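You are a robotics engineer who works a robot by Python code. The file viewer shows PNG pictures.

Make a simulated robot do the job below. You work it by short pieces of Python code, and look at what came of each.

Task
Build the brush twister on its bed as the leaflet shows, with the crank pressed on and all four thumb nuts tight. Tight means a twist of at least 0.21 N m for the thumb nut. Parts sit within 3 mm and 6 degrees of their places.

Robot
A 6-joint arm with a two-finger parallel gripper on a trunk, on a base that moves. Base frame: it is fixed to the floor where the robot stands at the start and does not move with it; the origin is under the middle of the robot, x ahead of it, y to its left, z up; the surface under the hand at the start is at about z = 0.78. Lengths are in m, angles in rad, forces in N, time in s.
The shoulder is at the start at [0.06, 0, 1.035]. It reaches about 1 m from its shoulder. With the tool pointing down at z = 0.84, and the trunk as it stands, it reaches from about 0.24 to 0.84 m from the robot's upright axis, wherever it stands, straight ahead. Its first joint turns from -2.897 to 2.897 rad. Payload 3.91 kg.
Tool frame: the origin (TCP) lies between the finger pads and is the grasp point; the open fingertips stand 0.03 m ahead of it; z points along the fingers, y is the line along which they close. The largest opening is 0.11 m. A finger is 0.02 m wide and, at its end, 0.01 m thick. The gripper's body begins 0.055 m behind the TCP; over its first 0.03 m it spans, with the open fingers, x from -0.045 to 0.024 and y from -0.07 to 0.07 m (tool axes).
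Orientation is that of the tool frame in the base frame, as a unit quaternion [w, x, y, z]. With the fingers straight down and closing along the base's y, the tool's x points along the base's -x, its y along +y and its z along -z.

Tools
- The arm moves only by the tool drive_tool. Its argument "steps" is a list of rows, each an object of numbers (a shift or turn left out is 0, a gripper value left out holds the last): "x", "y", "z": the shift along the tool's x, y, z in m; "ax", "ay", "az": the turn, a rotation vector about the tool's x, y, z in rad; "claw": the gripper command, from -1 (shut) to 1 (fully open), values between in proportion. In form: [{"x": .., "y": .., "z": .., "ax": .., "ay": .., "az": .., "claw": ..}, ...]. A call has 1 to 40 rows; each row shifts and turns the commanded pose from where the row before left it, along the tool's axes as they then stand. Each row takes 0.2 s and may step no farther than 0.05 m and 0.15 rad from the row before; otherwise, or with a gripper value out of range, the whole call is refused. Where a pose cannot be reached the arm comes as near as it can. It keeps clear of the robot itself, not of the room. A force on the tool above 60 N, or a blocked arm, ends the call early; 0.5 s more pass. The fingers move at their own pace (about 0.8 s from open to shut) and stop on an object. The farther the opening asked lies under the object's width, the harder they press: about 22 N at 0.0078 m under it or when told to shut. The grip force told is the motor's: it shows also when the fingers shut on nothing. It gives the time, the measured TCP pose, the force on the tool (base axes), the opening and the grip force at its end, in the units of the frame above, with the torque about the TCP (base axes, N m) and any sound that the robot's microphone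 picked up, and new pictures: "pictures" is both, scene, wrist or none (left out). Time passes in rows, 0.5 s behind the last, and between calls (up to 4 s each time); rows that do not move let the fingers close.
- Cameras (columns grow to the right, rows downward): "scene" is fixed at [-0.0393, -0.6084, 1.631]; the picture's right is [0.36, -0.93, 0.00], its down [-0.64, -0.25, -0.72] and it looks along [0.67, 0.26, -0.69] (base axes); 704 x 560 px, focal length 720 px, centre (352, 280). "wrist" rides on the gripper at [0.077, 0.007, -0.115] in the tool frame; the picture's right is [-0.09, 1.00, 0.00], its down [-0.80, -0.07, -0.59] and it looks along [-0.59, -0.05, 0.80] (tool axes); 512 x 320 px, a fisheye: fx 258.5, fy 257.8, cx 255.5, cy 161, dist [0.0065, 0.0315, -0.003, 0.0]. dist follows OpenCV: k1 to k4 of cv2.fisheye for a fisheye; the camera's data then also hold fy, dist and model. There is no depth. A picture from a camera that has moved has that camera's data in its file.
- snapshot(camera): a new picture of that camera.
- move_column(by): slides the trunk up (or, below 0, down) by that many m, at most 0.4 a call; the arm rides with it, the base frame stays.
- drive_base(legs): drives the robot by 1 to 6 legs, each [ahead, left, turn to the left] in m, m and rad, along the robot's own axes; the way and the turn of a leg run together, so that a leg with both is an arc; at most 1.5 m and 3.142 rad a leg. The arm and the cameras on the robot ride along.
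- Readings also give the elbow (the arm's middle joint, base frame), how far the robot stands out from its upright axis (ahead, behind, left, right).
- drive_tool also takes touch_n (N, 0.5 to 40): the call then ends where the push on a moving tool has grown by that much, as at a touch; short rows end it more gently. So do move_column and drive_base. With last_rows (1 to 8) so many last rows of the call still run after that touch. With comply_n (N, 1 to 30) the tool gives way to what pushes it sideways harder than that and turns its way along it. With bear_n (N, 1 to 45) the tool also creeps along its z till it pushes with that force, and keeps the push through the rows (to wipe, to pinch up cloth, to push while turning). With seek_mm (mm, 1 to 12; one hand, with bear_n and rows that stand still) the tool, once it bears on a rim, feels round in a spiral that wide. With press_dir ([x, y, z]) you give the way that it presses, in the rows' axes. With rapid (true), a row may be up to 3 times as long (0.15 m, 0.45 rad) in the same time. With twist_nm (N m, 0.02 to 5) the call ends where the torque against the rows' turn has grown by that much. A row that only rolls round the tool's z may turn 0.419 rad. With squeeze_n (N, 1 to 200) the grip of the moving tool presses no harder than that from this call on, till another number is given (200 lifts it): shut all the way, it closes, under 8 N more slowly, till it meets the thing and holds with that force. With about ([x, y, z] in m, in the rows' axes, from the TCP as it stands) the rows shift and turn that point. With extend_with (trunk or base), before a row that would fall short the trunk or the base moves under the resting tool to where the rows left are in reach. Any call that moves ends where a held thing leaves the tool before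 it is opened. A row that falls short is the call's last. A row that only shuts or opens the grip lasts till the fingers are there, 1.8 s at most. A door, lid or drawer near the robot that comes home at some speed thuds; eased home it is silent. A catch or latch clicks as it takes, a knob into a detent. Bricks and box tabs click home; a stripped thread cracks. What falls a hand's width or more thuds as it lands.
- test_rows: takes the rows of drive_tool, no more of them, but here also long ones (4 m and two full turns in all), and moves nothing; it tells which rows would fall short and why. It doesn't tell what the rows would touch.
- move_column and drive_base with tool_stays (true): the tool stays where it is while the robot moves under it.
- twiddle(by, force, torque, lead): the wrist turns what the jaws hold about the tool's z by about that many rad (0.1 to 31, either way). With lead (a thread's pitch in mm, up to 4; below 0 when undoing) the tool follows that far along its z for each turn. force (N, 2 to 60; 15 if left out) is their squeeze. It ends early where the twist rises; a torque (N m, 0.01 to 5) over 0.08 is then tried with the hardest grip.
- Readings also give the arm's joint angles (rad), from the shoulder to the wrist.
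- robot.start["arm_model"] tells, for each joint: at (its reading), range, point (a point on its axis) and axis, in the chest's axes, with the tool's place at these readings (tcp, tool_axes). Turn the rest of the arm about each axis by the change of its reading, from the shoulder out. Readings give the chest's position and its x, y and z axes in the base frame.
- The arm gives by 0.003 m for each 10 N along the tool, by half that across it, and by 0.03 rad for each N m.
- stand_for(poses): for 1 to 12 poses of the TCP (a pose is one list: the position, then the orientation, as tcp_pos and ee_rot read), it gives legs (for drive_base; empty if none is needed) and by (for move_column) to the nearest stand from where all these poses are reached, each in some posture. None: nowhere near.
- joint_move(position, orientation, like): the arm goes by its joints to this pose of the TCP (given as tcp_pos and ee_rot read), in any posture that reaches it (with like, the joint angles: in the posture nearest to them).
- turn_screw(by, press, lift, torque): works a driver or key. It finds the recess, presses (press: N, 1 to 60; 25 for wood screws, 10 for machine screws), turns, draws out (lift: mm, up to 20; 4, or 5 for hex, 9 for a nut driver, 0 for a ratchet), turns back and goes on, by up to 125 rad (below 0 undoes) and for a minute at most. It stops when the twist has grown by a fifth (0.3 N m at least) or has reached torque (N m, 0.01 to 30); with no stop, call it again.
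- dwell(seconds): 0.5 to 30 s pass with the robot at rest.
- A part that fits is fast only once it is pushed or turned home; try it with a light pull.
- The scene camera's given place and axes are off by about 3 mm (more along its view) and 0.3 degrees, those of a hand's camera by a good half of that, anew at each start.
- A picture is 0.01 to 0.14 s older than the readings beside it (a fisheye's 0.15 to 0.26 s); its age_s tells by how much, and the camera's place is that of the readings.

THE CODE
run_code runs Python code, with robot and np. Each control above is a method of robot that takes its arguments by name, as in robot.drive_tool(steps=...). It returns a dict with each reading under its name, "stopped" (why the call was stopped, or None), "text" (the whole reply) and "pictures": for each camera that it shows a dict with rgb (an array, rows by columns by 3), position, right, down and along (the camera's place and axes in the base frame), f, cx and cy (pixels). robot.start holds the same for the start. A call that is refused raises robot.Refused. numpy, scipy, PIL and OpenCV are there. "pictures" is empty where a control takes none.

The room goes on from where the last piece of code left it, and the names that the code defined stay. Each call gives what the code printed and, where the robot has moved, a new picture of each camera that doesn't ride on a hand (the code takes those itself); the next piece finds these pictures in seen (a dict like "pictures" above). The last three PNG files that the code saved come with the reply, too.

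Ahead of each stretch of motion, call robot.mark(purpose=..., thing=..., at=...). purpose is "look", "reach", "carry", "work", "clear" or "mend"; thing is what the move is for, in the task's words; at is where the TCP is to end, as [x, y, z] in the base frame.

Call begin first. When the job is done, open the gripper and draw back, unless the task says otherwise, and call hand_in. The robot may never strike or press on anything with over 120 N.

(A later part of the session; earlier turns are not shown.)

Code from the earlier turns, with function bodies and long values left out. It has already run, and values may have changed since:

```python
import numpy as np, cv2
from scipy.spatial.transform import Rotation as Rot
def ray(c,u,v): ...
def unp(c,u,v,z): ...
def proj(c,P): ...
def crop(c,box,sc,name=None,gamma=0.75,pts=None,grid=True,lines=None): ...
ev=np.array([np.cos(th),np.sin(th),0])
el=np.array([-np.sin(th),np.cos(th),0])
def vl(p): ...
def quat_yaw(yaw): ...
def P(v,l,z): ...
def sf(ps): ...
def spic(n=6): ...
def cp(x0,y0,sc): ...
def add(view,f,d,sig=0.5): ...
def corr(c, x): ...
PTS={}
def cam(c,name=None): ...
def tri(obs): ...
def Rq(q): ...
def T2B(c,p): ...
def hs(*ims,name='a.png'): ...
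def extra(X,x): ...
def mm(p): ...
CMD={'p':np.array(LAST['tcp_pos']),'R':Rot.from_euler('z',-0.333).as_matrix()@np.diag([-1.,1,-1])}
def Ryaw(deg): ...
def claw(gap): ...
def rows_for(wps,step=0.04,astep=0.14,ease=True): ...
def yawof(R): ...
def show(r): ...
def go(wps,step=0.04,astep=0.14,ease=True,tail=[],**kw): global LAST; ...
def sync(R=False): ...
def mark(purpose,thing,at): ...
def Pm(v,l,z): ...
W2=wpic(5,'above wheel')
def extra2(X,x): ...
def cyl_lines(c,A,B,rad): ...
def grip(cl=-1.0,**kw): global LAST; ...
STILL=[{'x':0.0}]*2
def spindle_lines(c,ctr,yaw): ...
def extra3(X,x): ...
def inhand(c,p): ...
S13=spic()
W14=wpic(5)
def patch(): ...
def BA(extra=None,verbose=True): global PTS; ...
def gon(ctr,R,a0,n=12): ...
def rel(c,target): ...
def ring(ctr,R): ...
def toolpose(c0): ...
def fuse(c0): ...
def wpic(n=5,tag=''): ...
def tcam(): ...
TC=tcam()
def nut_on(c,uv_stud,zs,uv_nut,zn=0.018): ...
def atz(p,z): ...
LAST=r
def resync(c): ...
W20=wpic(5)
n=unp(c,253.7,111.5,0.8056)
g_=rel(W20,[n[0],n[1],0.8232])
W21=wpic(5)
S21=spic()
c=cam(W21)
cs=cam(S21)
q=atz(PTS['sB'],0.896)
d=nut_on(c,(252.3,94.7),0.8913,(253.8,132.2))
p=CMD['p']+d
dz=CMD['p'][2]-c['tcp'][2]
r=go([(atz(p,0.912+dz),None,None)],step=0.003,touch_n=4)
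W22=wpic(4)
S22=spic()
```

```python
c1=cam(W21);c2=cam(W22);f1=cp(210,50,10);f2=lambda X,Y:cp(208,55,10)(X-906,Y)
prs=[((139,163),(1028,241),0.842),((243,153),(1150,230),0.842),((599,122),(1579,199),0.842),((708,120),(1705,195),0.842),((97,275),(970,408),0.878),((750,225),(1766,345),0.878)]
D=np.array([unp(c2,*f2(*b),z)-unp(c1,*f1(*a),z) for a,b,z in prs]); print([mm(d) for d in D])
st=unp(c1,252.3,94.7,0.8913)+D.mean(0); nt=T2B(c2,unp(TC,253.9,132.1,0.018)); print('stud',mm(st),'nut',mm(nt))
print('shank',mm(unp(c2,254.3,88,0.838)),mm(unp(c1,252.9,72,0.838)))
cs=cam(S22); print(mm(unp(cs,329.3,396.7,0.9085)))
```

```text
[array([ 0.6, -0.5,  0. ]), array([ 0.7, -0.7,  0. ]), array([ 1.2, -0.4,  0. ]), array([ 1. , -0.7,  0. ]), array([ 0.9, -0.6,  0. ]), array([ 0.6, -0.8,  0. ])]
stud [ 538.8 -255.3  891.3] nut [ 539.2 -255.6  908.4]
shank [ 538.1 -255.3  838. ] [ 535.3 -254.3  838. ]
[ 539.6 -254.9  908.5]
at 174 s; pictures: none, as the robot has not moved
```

```python
CMD['p']=Pm(539.4,-255.7,926.4)
r=go([(Pm(538.7,-255.45,926.3),None,None),(Pm(538.7,-255.45,913),None,None)],step=0.002,touch_n=6)
W23=wpic(4); S23=spic()
hs(crop(cam(W23),(200,60,310,165),7),crop(cam(S23),(290,350,370,440),9))
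```

```text
t 176.2 stop: stopped in row 7: the force on the tool changed by as much as was asked; the commanded pose now lies on the row's line, as far along as the tool got | tcp [ 539.5 -255.4  917.4] cmd [ 538.7 -255.5  913. ] yaw -0.06 tilt [0.21 0.14] F [0.4 2.1 0.5] T [ 0.05 -0.04 -0.02] gap 0.0284 gf 22.2
   > joints allow a turn about the tool's z of: [2.618, -3.316]
   > stopped in row 7: the force on the tool changed by as much as was asked; the commanded pose now lies on the row's line, as far along as the tool got
at 176 s; pictures: scene, a.png
```

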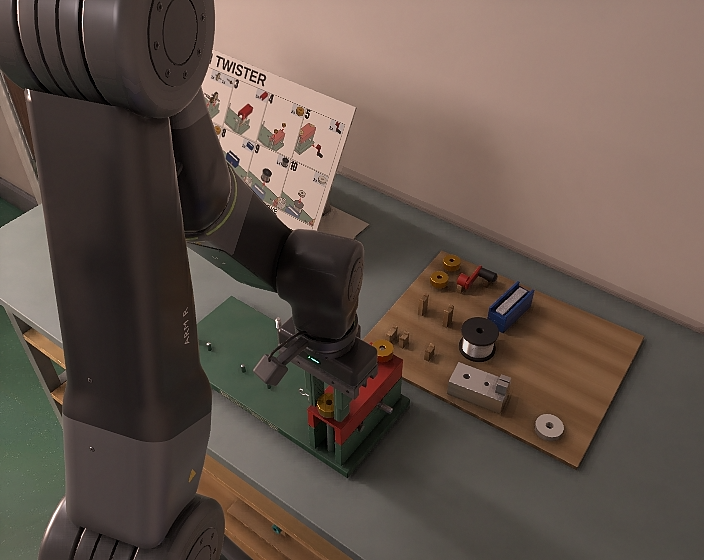

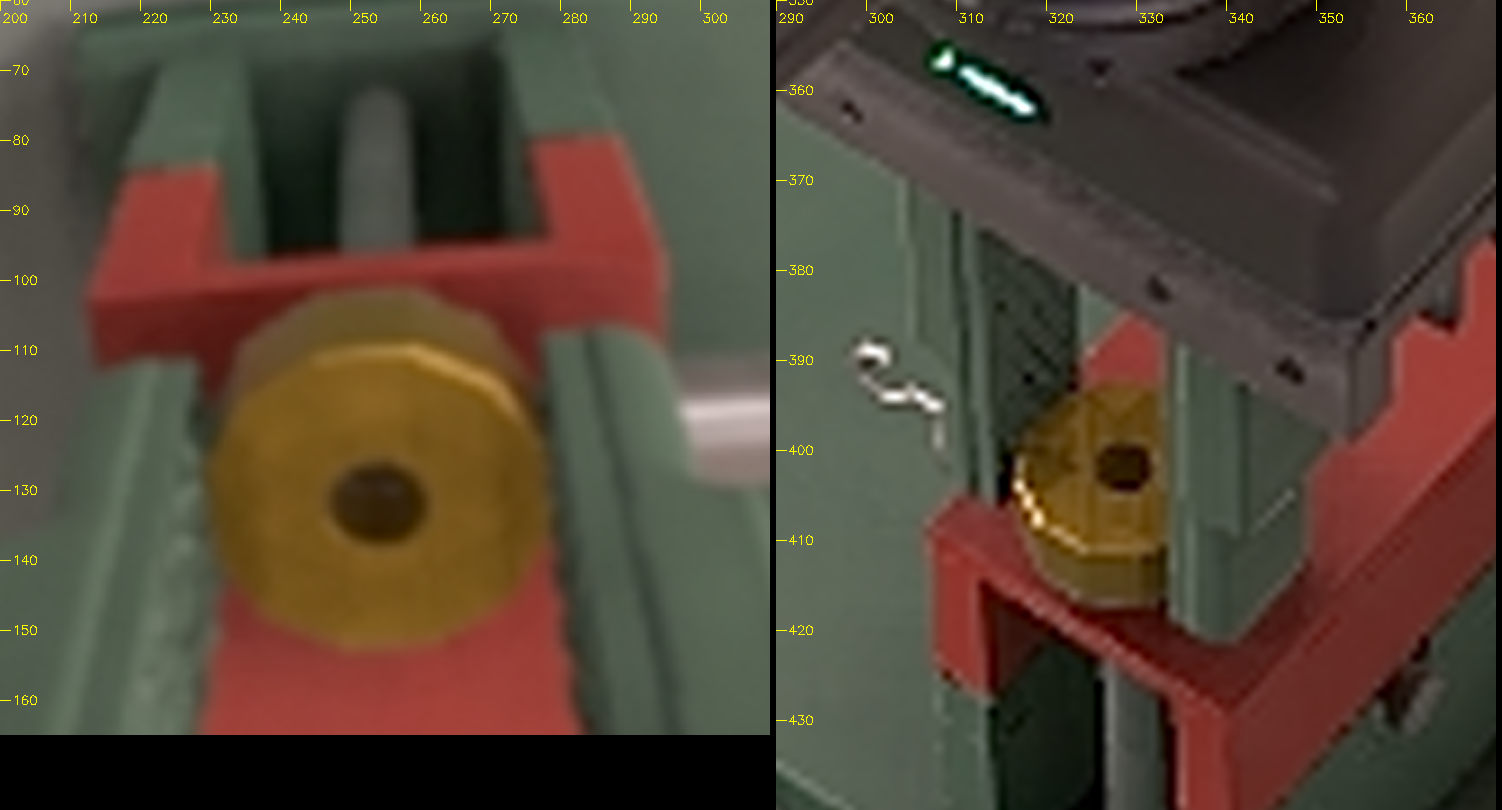

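```python
def screw(maxcalls=3):
    global LAST
    for i in range(maxcalls):
        r=robot.twiddle(by=31,force=15,torque=0.28,lead=1.25); LAST=r; show(r)
        if r['stopped']: break
    return r
mark('work','thumb nut',Pm(538.7,-255,913))
r=screw(2)
W24=wpic(4); S24=spic()
hs(crop(cam(W24),(190,60,320,175),7),crop(cam(S24),(290,350,370,440),9))
```

```text
t 234.4 stop: None | tcp [ 537.8 -255.9  913.9] cmd [ 538.7 -255.5  913. ] yaw -129.83 tilt [-0.98  0.05] F [-0.6 -0.9 -1.2] T [ 0.   -0.05  0.03] gap 0.0446 gf 0.1
   > mean force: [-0.07, -0.04, -0.41]
   > fingers rolled: 17.977
   > strokes: 7
t 290.4 stop: the twist at the wrist rose to the torque asked for | tcp [ 537.6 -256.1  914. ] cmd [ 538.7 -255.5  913. ] yaw -95.52 tilt [-0.45  0.53] F [ 0.2 -0.6 -0.3] T [-0.02  0.    0.01] gap 0.0445 gf 0.1
   > mean force: [-0.37, 0.21, 0.39]
   > fingers rolled: 11.868
   > strokes: 6
   > stopped: the twist at the wrist rose to the torque asked for
at 290 s; pictures: scene, a.png
```

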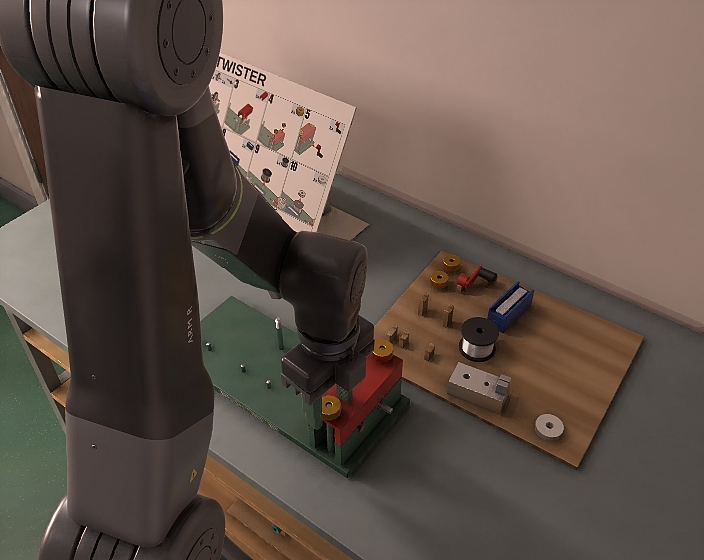

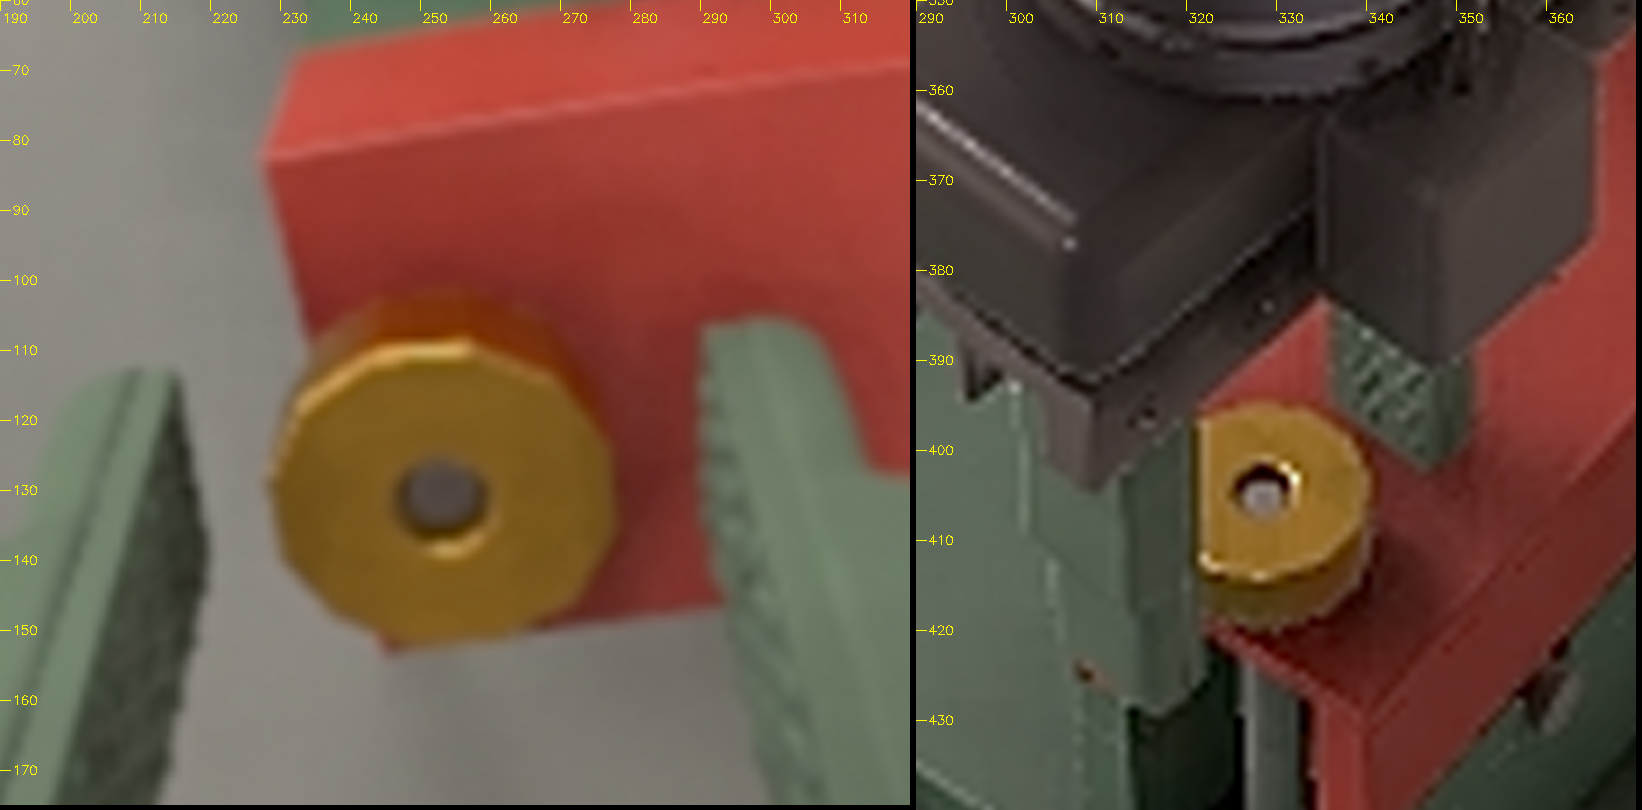

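```python
def box_lines(o,ax,lo,hi):
    cs=np.array([[o+ax[0]*a+ax[1]*b+ax[2]*c_ for a in (lo[0],hi[0]) for b in (lo[1],hi[1]) for c_ in (lo[2],hi[2])]])[0]
    return [np.linspace(cs[i],cs[j],6) for i in range(8) for j in range(i+1,8) if bin(i^j).count('1')==1]
def crank_lines(c,o,yaw,pr,roll=0):
    # o: centre of the plate's hub-side face on the hub axis
    Rz=Rot.from_euler('z',np.radians(yaw)); a=Rz.apply(ev); b=Rz.apply(el); ez=np.array([0,0,1.])
    if roll: Rr=Rot.from_rotvec(b*np.radians(roll)); a=Rr.apply(a); ez=Rr.apply(ez)
    k=1e-3
    L=cyl_lines(c,o,o+b*pr['hl']*k,pr['hr']*k)
    L+=box_lines(o,[a,b,ez],np.array([-pr['p0'],-pr['t'],-pr['ph']])*k,np.array([pr['p1'],0,pr['ph']])*k)
    h=o+a*pr['arm']*k-b*pr['t']*k
    L+=cyl_lines(c,h,h-b*pr['kl']*k,pr['kr']*k)
    return L
c2=cam(W2,'W2');c14=cam(W14,'W14');cS=cam(S13)
f2=cp(215,125,16);f14=cp(325,0,8);g=cp(448,258,24)
print('plate far top',mm(tri([(c2,f2(610,935)),(c14,f14(1040,825)),(cS,g(770,160))])))
print('plate near top',mm(tri([(c2,f2(548,398)),(c14,f14(1135,340)),(cS,g(440,590))])))
print('handle end',mm(tri([(c2,f2(200,838)),(c14,f14(785,745)),(cS,g(1115,462))])))
pr=dict(hl=15,hr=10,p0=9,p1=49,t=5,ph=8,arm=40,kl=27,kr=8)
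def showcr(o,yaw):
    hs(crop(c14,(410,25,495,110),9,lines=crank_lines(c14,o,yaw,pr)),crop(c2,(215,125,275,195),12,lines=crank_lines(c2,o,yaw,pr)))
    crop(cS,(448,258,504,298),20,'b.png',gamma=0.6,lines=crank_lines(cS,o,yaw,pr))
showcr(Pm(921,-245,806),2)
```

```text
plate far top [ 957.9 -248.9  813.8]
plate near top [ 907.4 -250.8  813. ]
handle end [ 951.3 -280.8  808.2]
at 290 s; pictures: a.png, b.png
```

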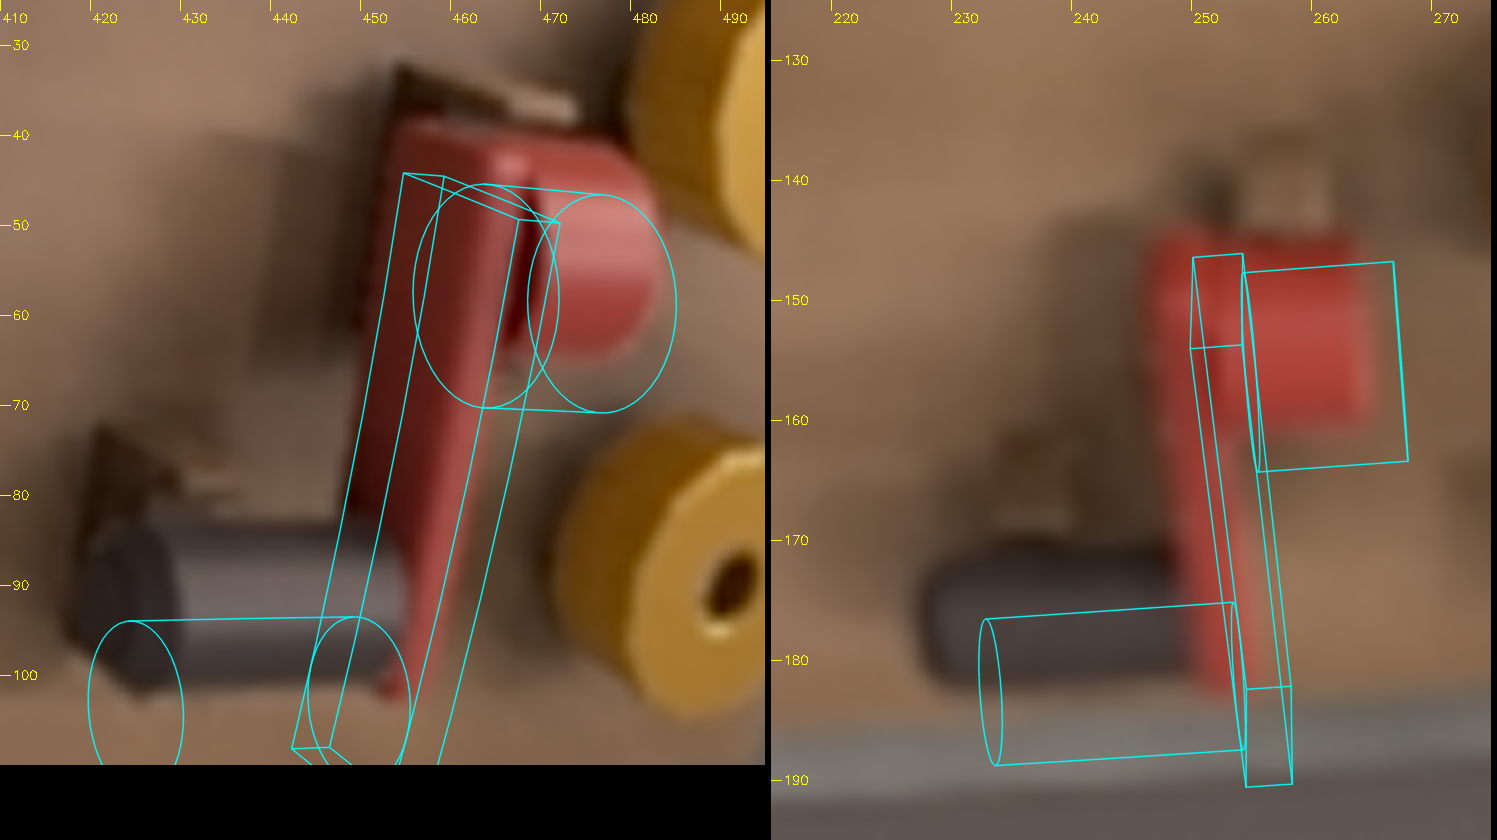

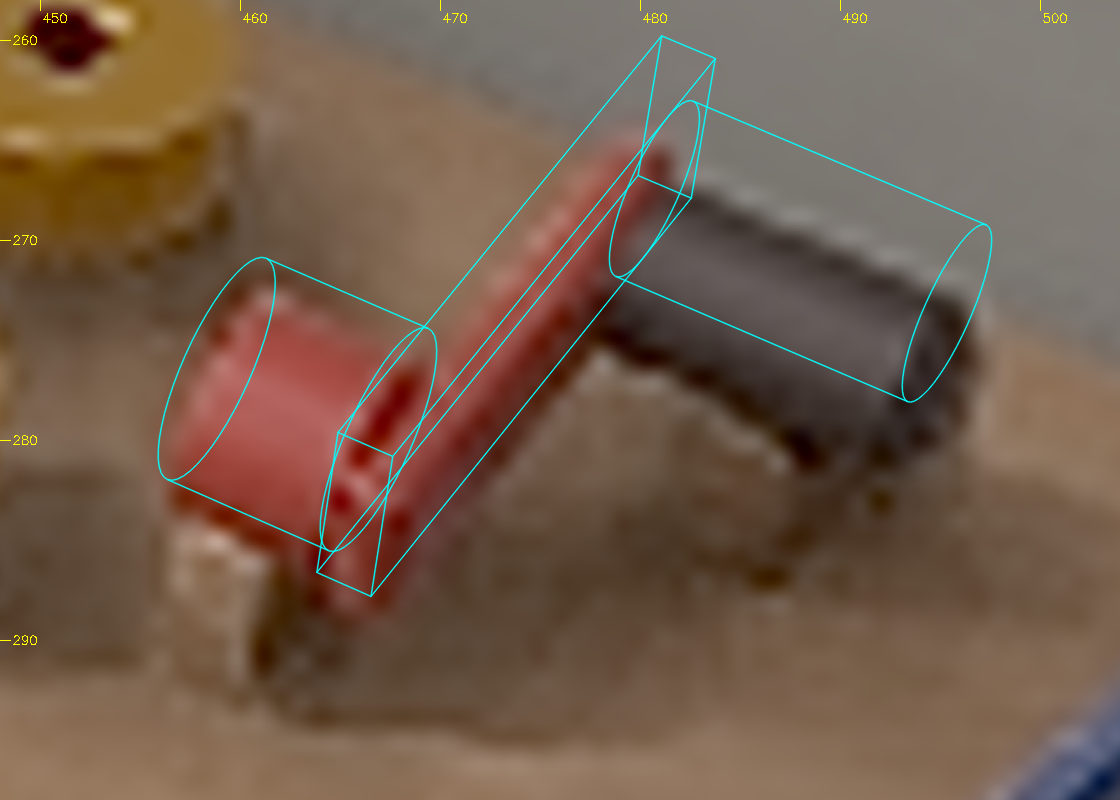

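```python
pr=dict(hl=14,hr=10,p0=9,p1=42,t=5,ph=7,arm=34,kl=28,kr=8)
showcr(Pm(916.3,-248.3,806.5),2)
```

```text
at 290 s; pictures: a.png, b.png
```

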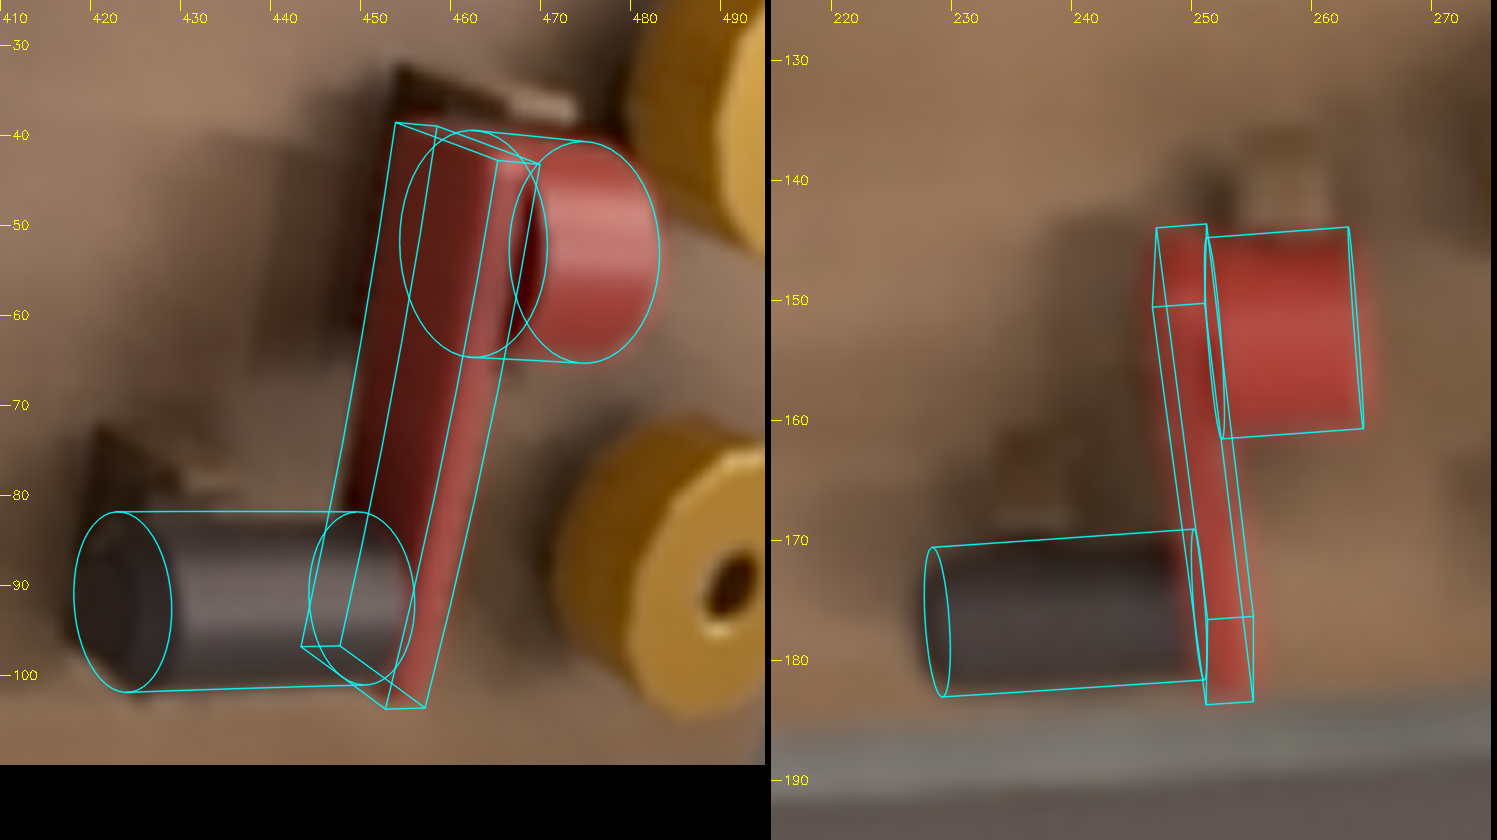

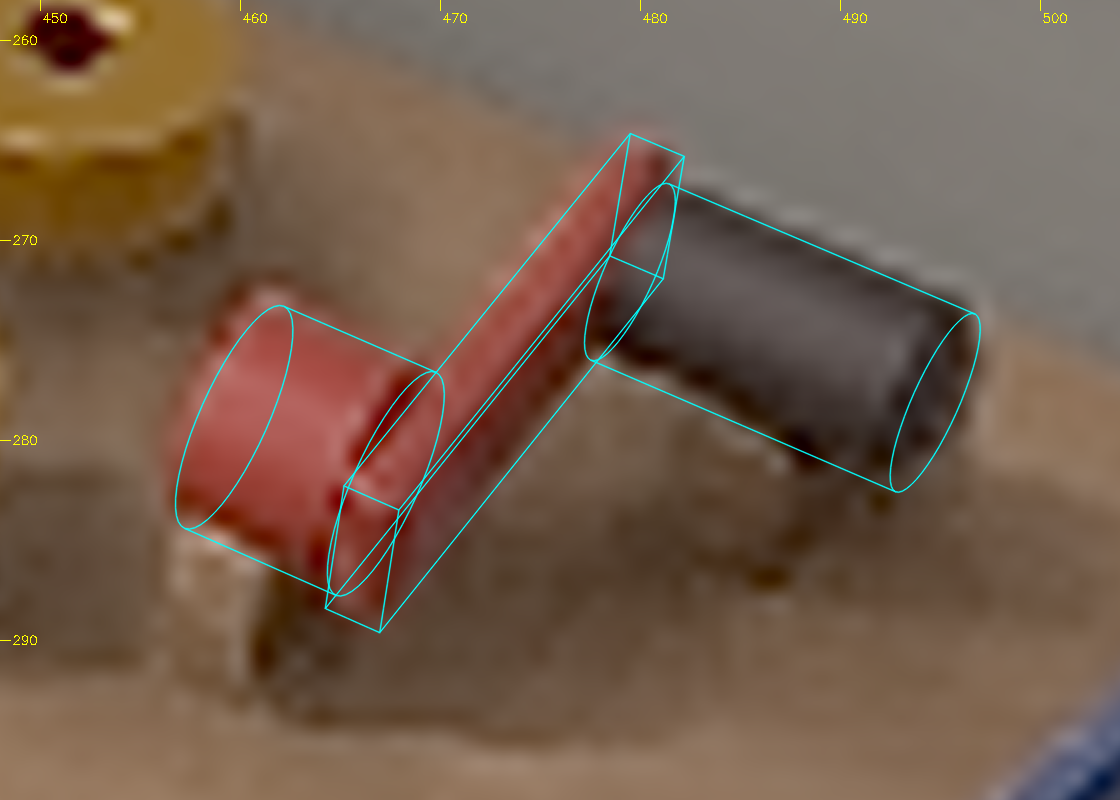

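```python
resync(W24); p0=CMD['p'].copy()
mark('clear','thumb nut',p0+[0,0,0.025])
mark('reach','crank',Pm(950.8,-262.5,833.5))
r=go([(p0+[0,0,0.024],None,None),(Pm(580,-257,948),Ryaw(-93),None),(Pm(760,-260,940),Ryaw(-90),claw(0.028)),(Pm(905,-263,900),Ryaw(-88),None),(Pm(950.8,-264,862),Ryaw(-88),None)],step=0.048,tail=STILL)
W25=wpic(5); S25=spic(); c=cam(W25); O=Pm(916.3,-248.3,806.5)
crop(c,(0,0,512,200),3,'a.png')
crop(c,(170,50,300,160),11,'b.png',lines=crank_lines(c,O,2,pr))
crop(c,(170,50,300,160),11,'c.png')
```

```text
t 294.1 stop: None | tcp [ 949.7 -266.9  862.2] cmd [ 950.8 -264.   862. ] yaw -88.40 tilt [0. 0.] F [ 0.3 -0.4  0.3] T [-0.02  0.   -0.04] gap 0.0286 gf 0.1
   > mean force: [0.4, 0.01, -0.03]
   > joints allow a turn about the tool's z of: [1.222, -4.538]
at 294 s; pictures: scene, a.png, b.png, c.png
```

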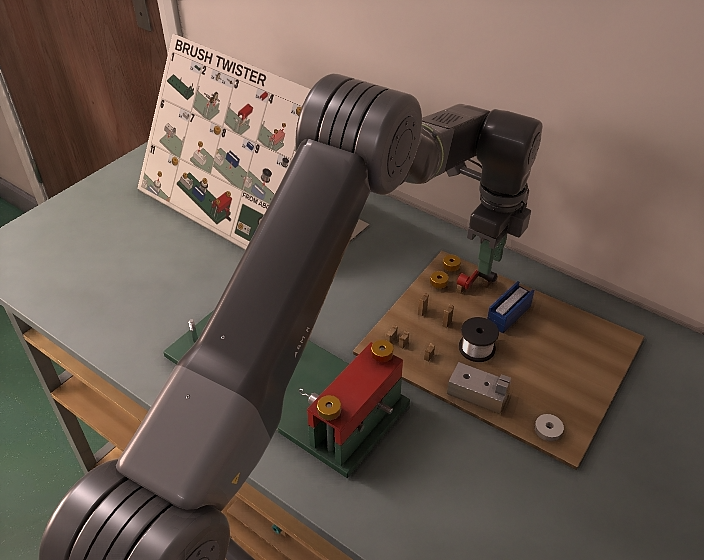

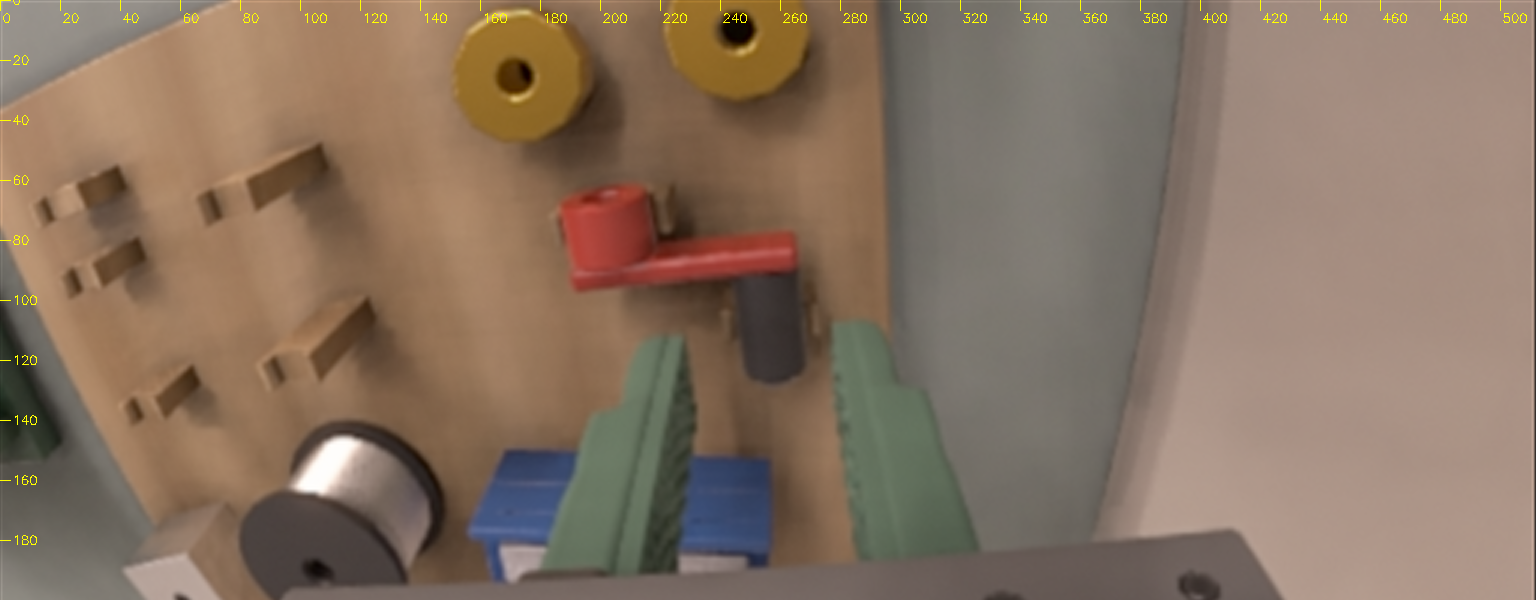

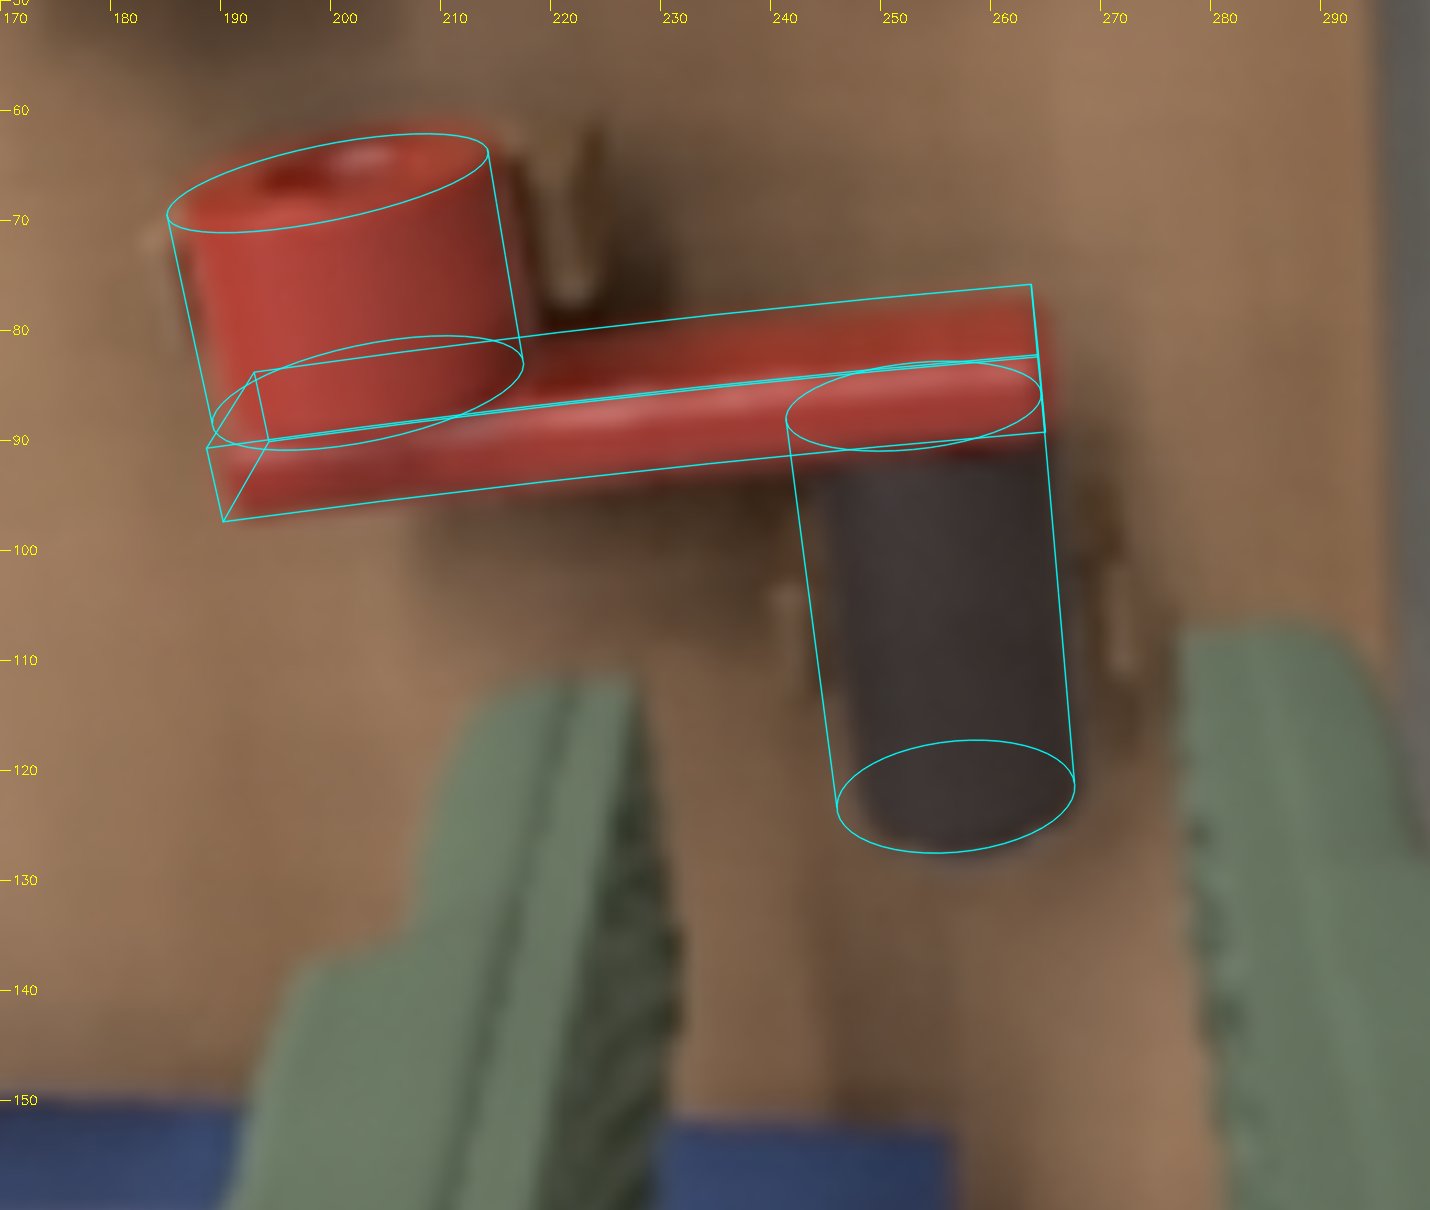

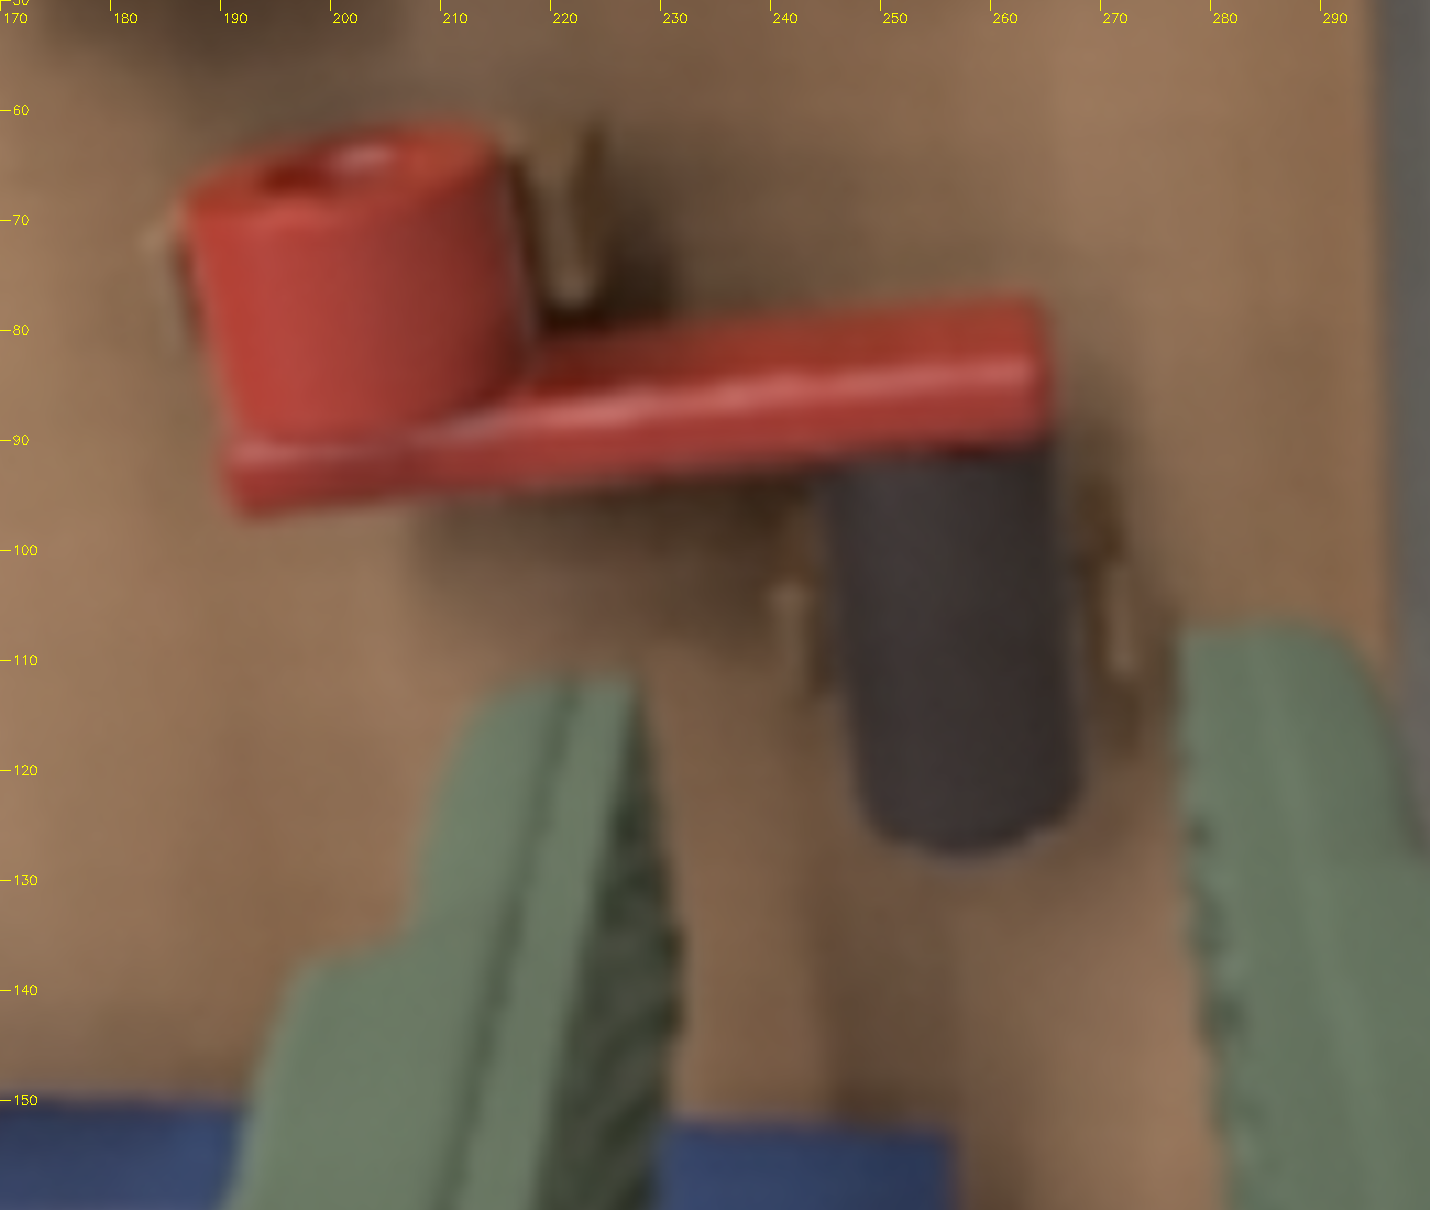

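```python
f=cp(170,50,11)
def ztop(c,uvb,zb,uvt):
    b=unp(c,*uvb,zb); d=ray(c,*uvt); p=c['position']; t=((b-p)[:2]@d[:2])/(d[:2]@d[:2]); return b,p+t*d
print([mm(x) for x in ztop(c,f(1098,482),0.7866,f(1117,563))])
c14=cam(W14,'W14'); f14=cp(325,0,8); print([mm(x) for x in ztop(c14,f14(768,578),0.7866,f14(840,628))],[mm(x) for x in ztop(c14,f14(1035,255),0.7866,f14(1135,285))])
for q in [(240,515),(1045,435),(222,460),(1035,360)]: print('plate top',mm(unp(c,*f(*q),0.8135)))
for q in [(822,520),(1058,500),(862,790),(1083,770),(190,215),(505,150),(343,170)]: print('axis level',mm(unp(c,*f(*q),0.8065)))
pr=dict(hl=15,hr=10,p0=9,p1=42,t=5,ph=7,arm=35,kl=28,kr=7)
O=Pm(917.0,-249.0,806.5)
crop(c,(170,50,300,160),10,'b.png',lines=crank_lines(c,O,1.2,pr))
print(mm(c['tcp']),yawof(Rq(c['q'])))
```

```text
[array([ 962.5, -266. ,  786.6]), array([ 963. , -266. ,  801.5])]
[array([ 941.4, -271.9,  786.6]), array([ 941.8, -272.1,  801.1])] [array([ 903.6, -243.1,  786.6]), array([ 903.2, -243.1,  802.7])]
plate top [ 908.7 -253.3  813.5]
plate top [ 958.4 -252.1  813.5]
plate top [ 908.2 -249.5  813.5]
plate top [ 958.1 -247.2  813.5]
axis level [ 944.2 -259.6  806.5]
axis level [ 959.2 -259.2  806.5]
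axis level [ 945.2 -279.4  806.5]
axis level [ 960.1 -278.8  806.5]
axis level [ 906.9 -235.5  806.5]
axis level [ 927.  -233.6  806.5]
axis level [ 916.9 -233.8  806.5]
[ 950.3 -267.   862.1] -88.42926671905182
at 294 s; pictures: b.png
```

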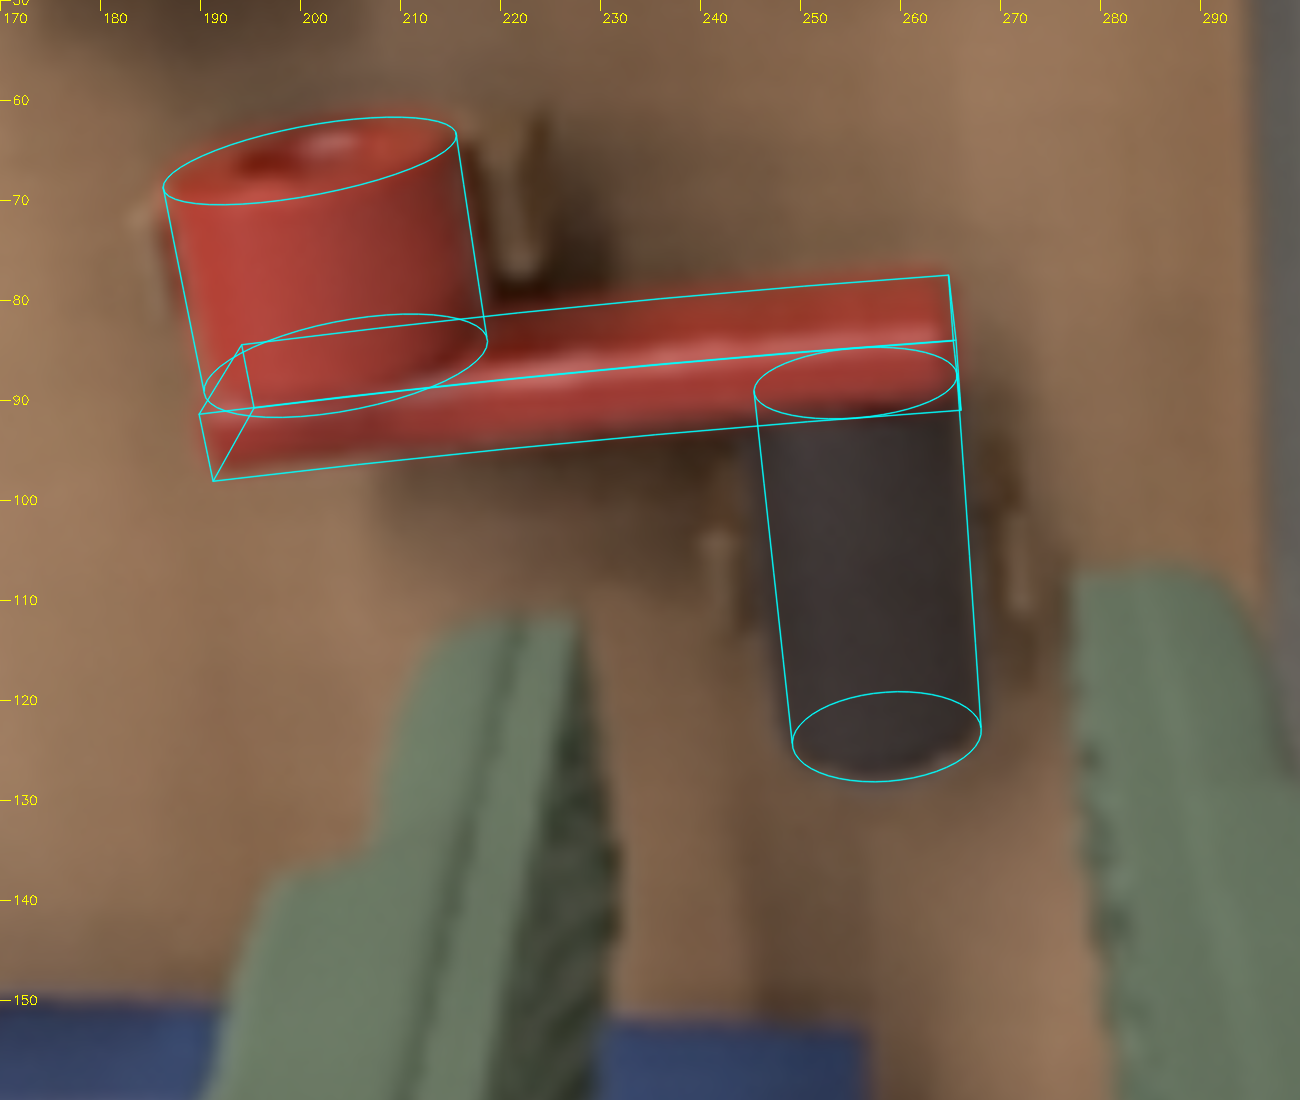

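```python
resync(W25); CMD['R']=Ryaw(-88.42)
r=go([(Pm(952.2,-264.6,848),Ryaw(-88.3),claw(0.024)),(Pm(952.2,-264.2,832.7),None,None)],step=0.012,tail=STILL)
W26=wpic(5); S26=spic(); c=cam(W26)
crop(c,(160,60,300,170),10,'b.png',lines=crank_lines(c,O,1.5,pr)); print(mm(c['tcp']))
crop(cam(S26),(448,248,504,298),16,'c.png',gamma=0.6)
```

```text
t 295.4 stop: None | tcp [ 952.9 -264.6  835.3] cmd [ 952.2 -264.2  832.7] yaw -88.40 tilt [0. 0.] F [ 0.3 -0.7  3.2] T [-0.03 -0.05  0.  ] gap 0.0238 gf 0.0
   > mean force: [0.28, -0.92, 2.07]
   > joints allow a turn about the tool's z of: [1.222, -4.538]
[ 952.9 -264.9  834.6]
at 295 s; pictures: scene, b.png, c.png
```

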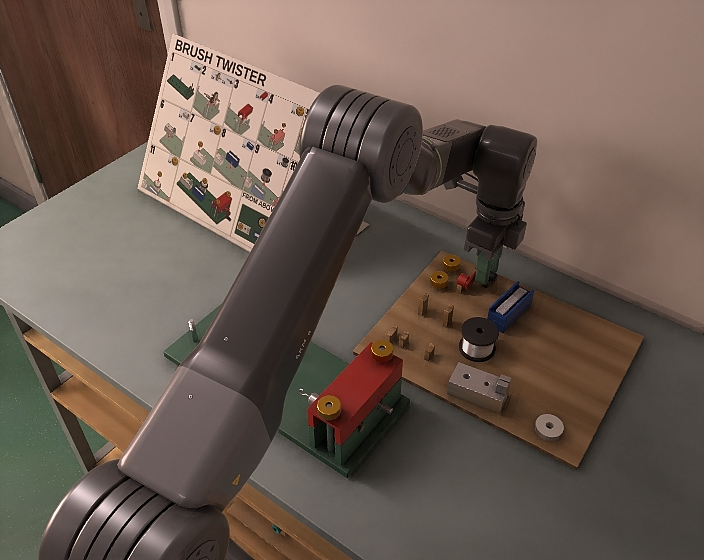

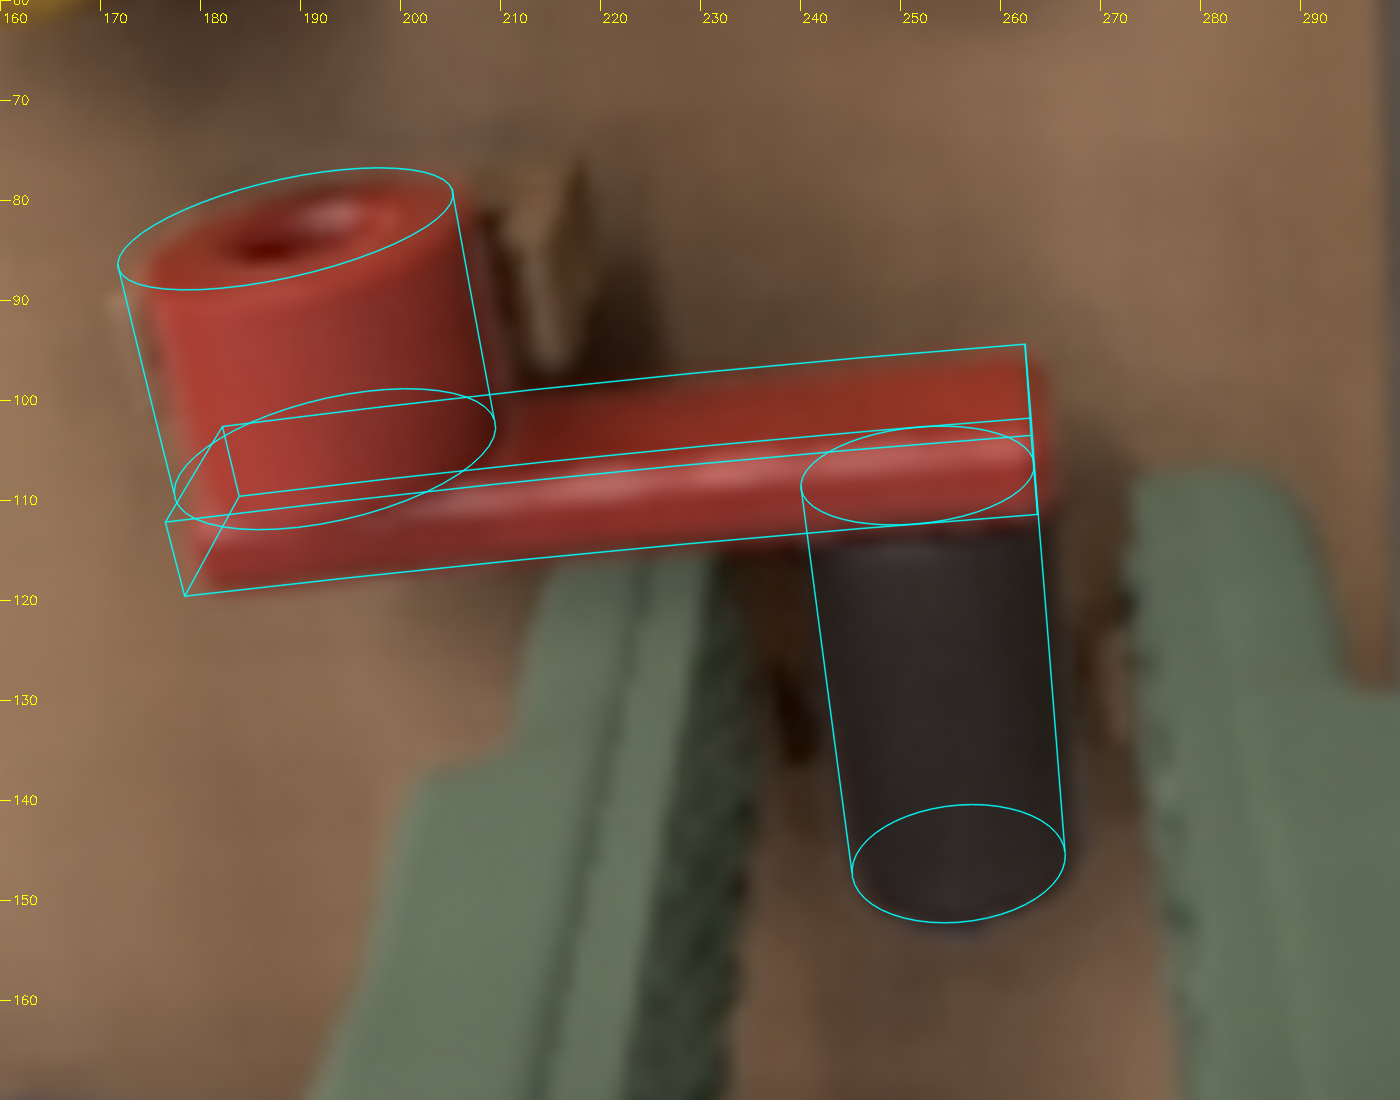

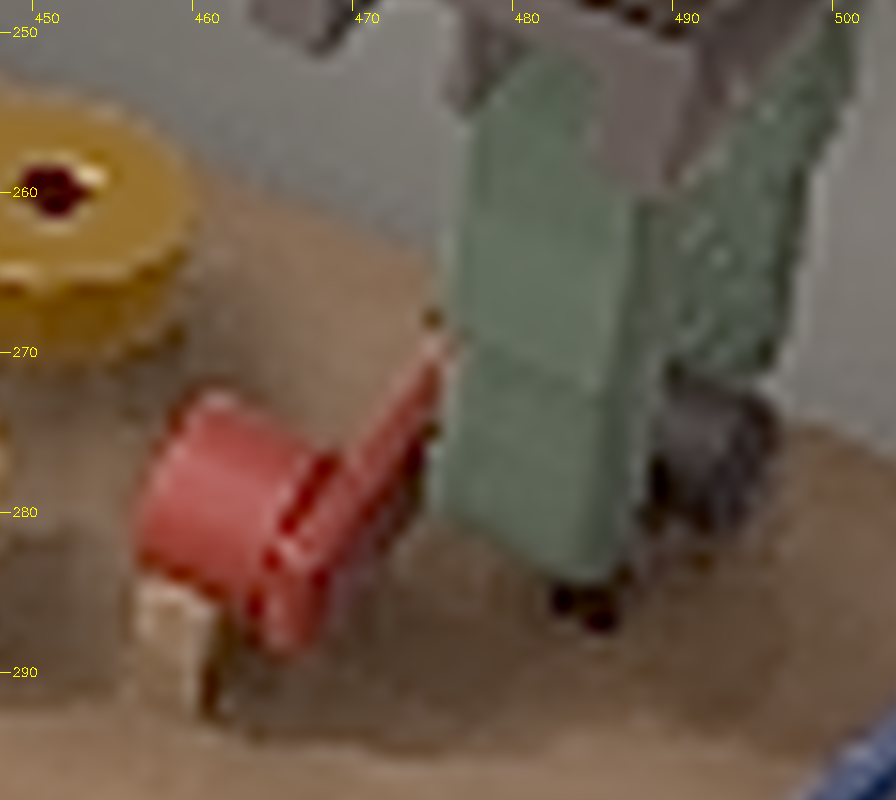

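```python
crop(W25,(0,40,135,150),11,'a.png',gamma=0.7)
crop(S26,(378,288,462,368),15,'b.png',gamma=0.7)
hs(crop(S13,(470,262,504,296),22,gamma=0.5),crop(S26,(470,262,504,296),22,gamma=0.5),name='c.png')
```

```text
at 295 s; pictures: a.png, b.png, c.png
```

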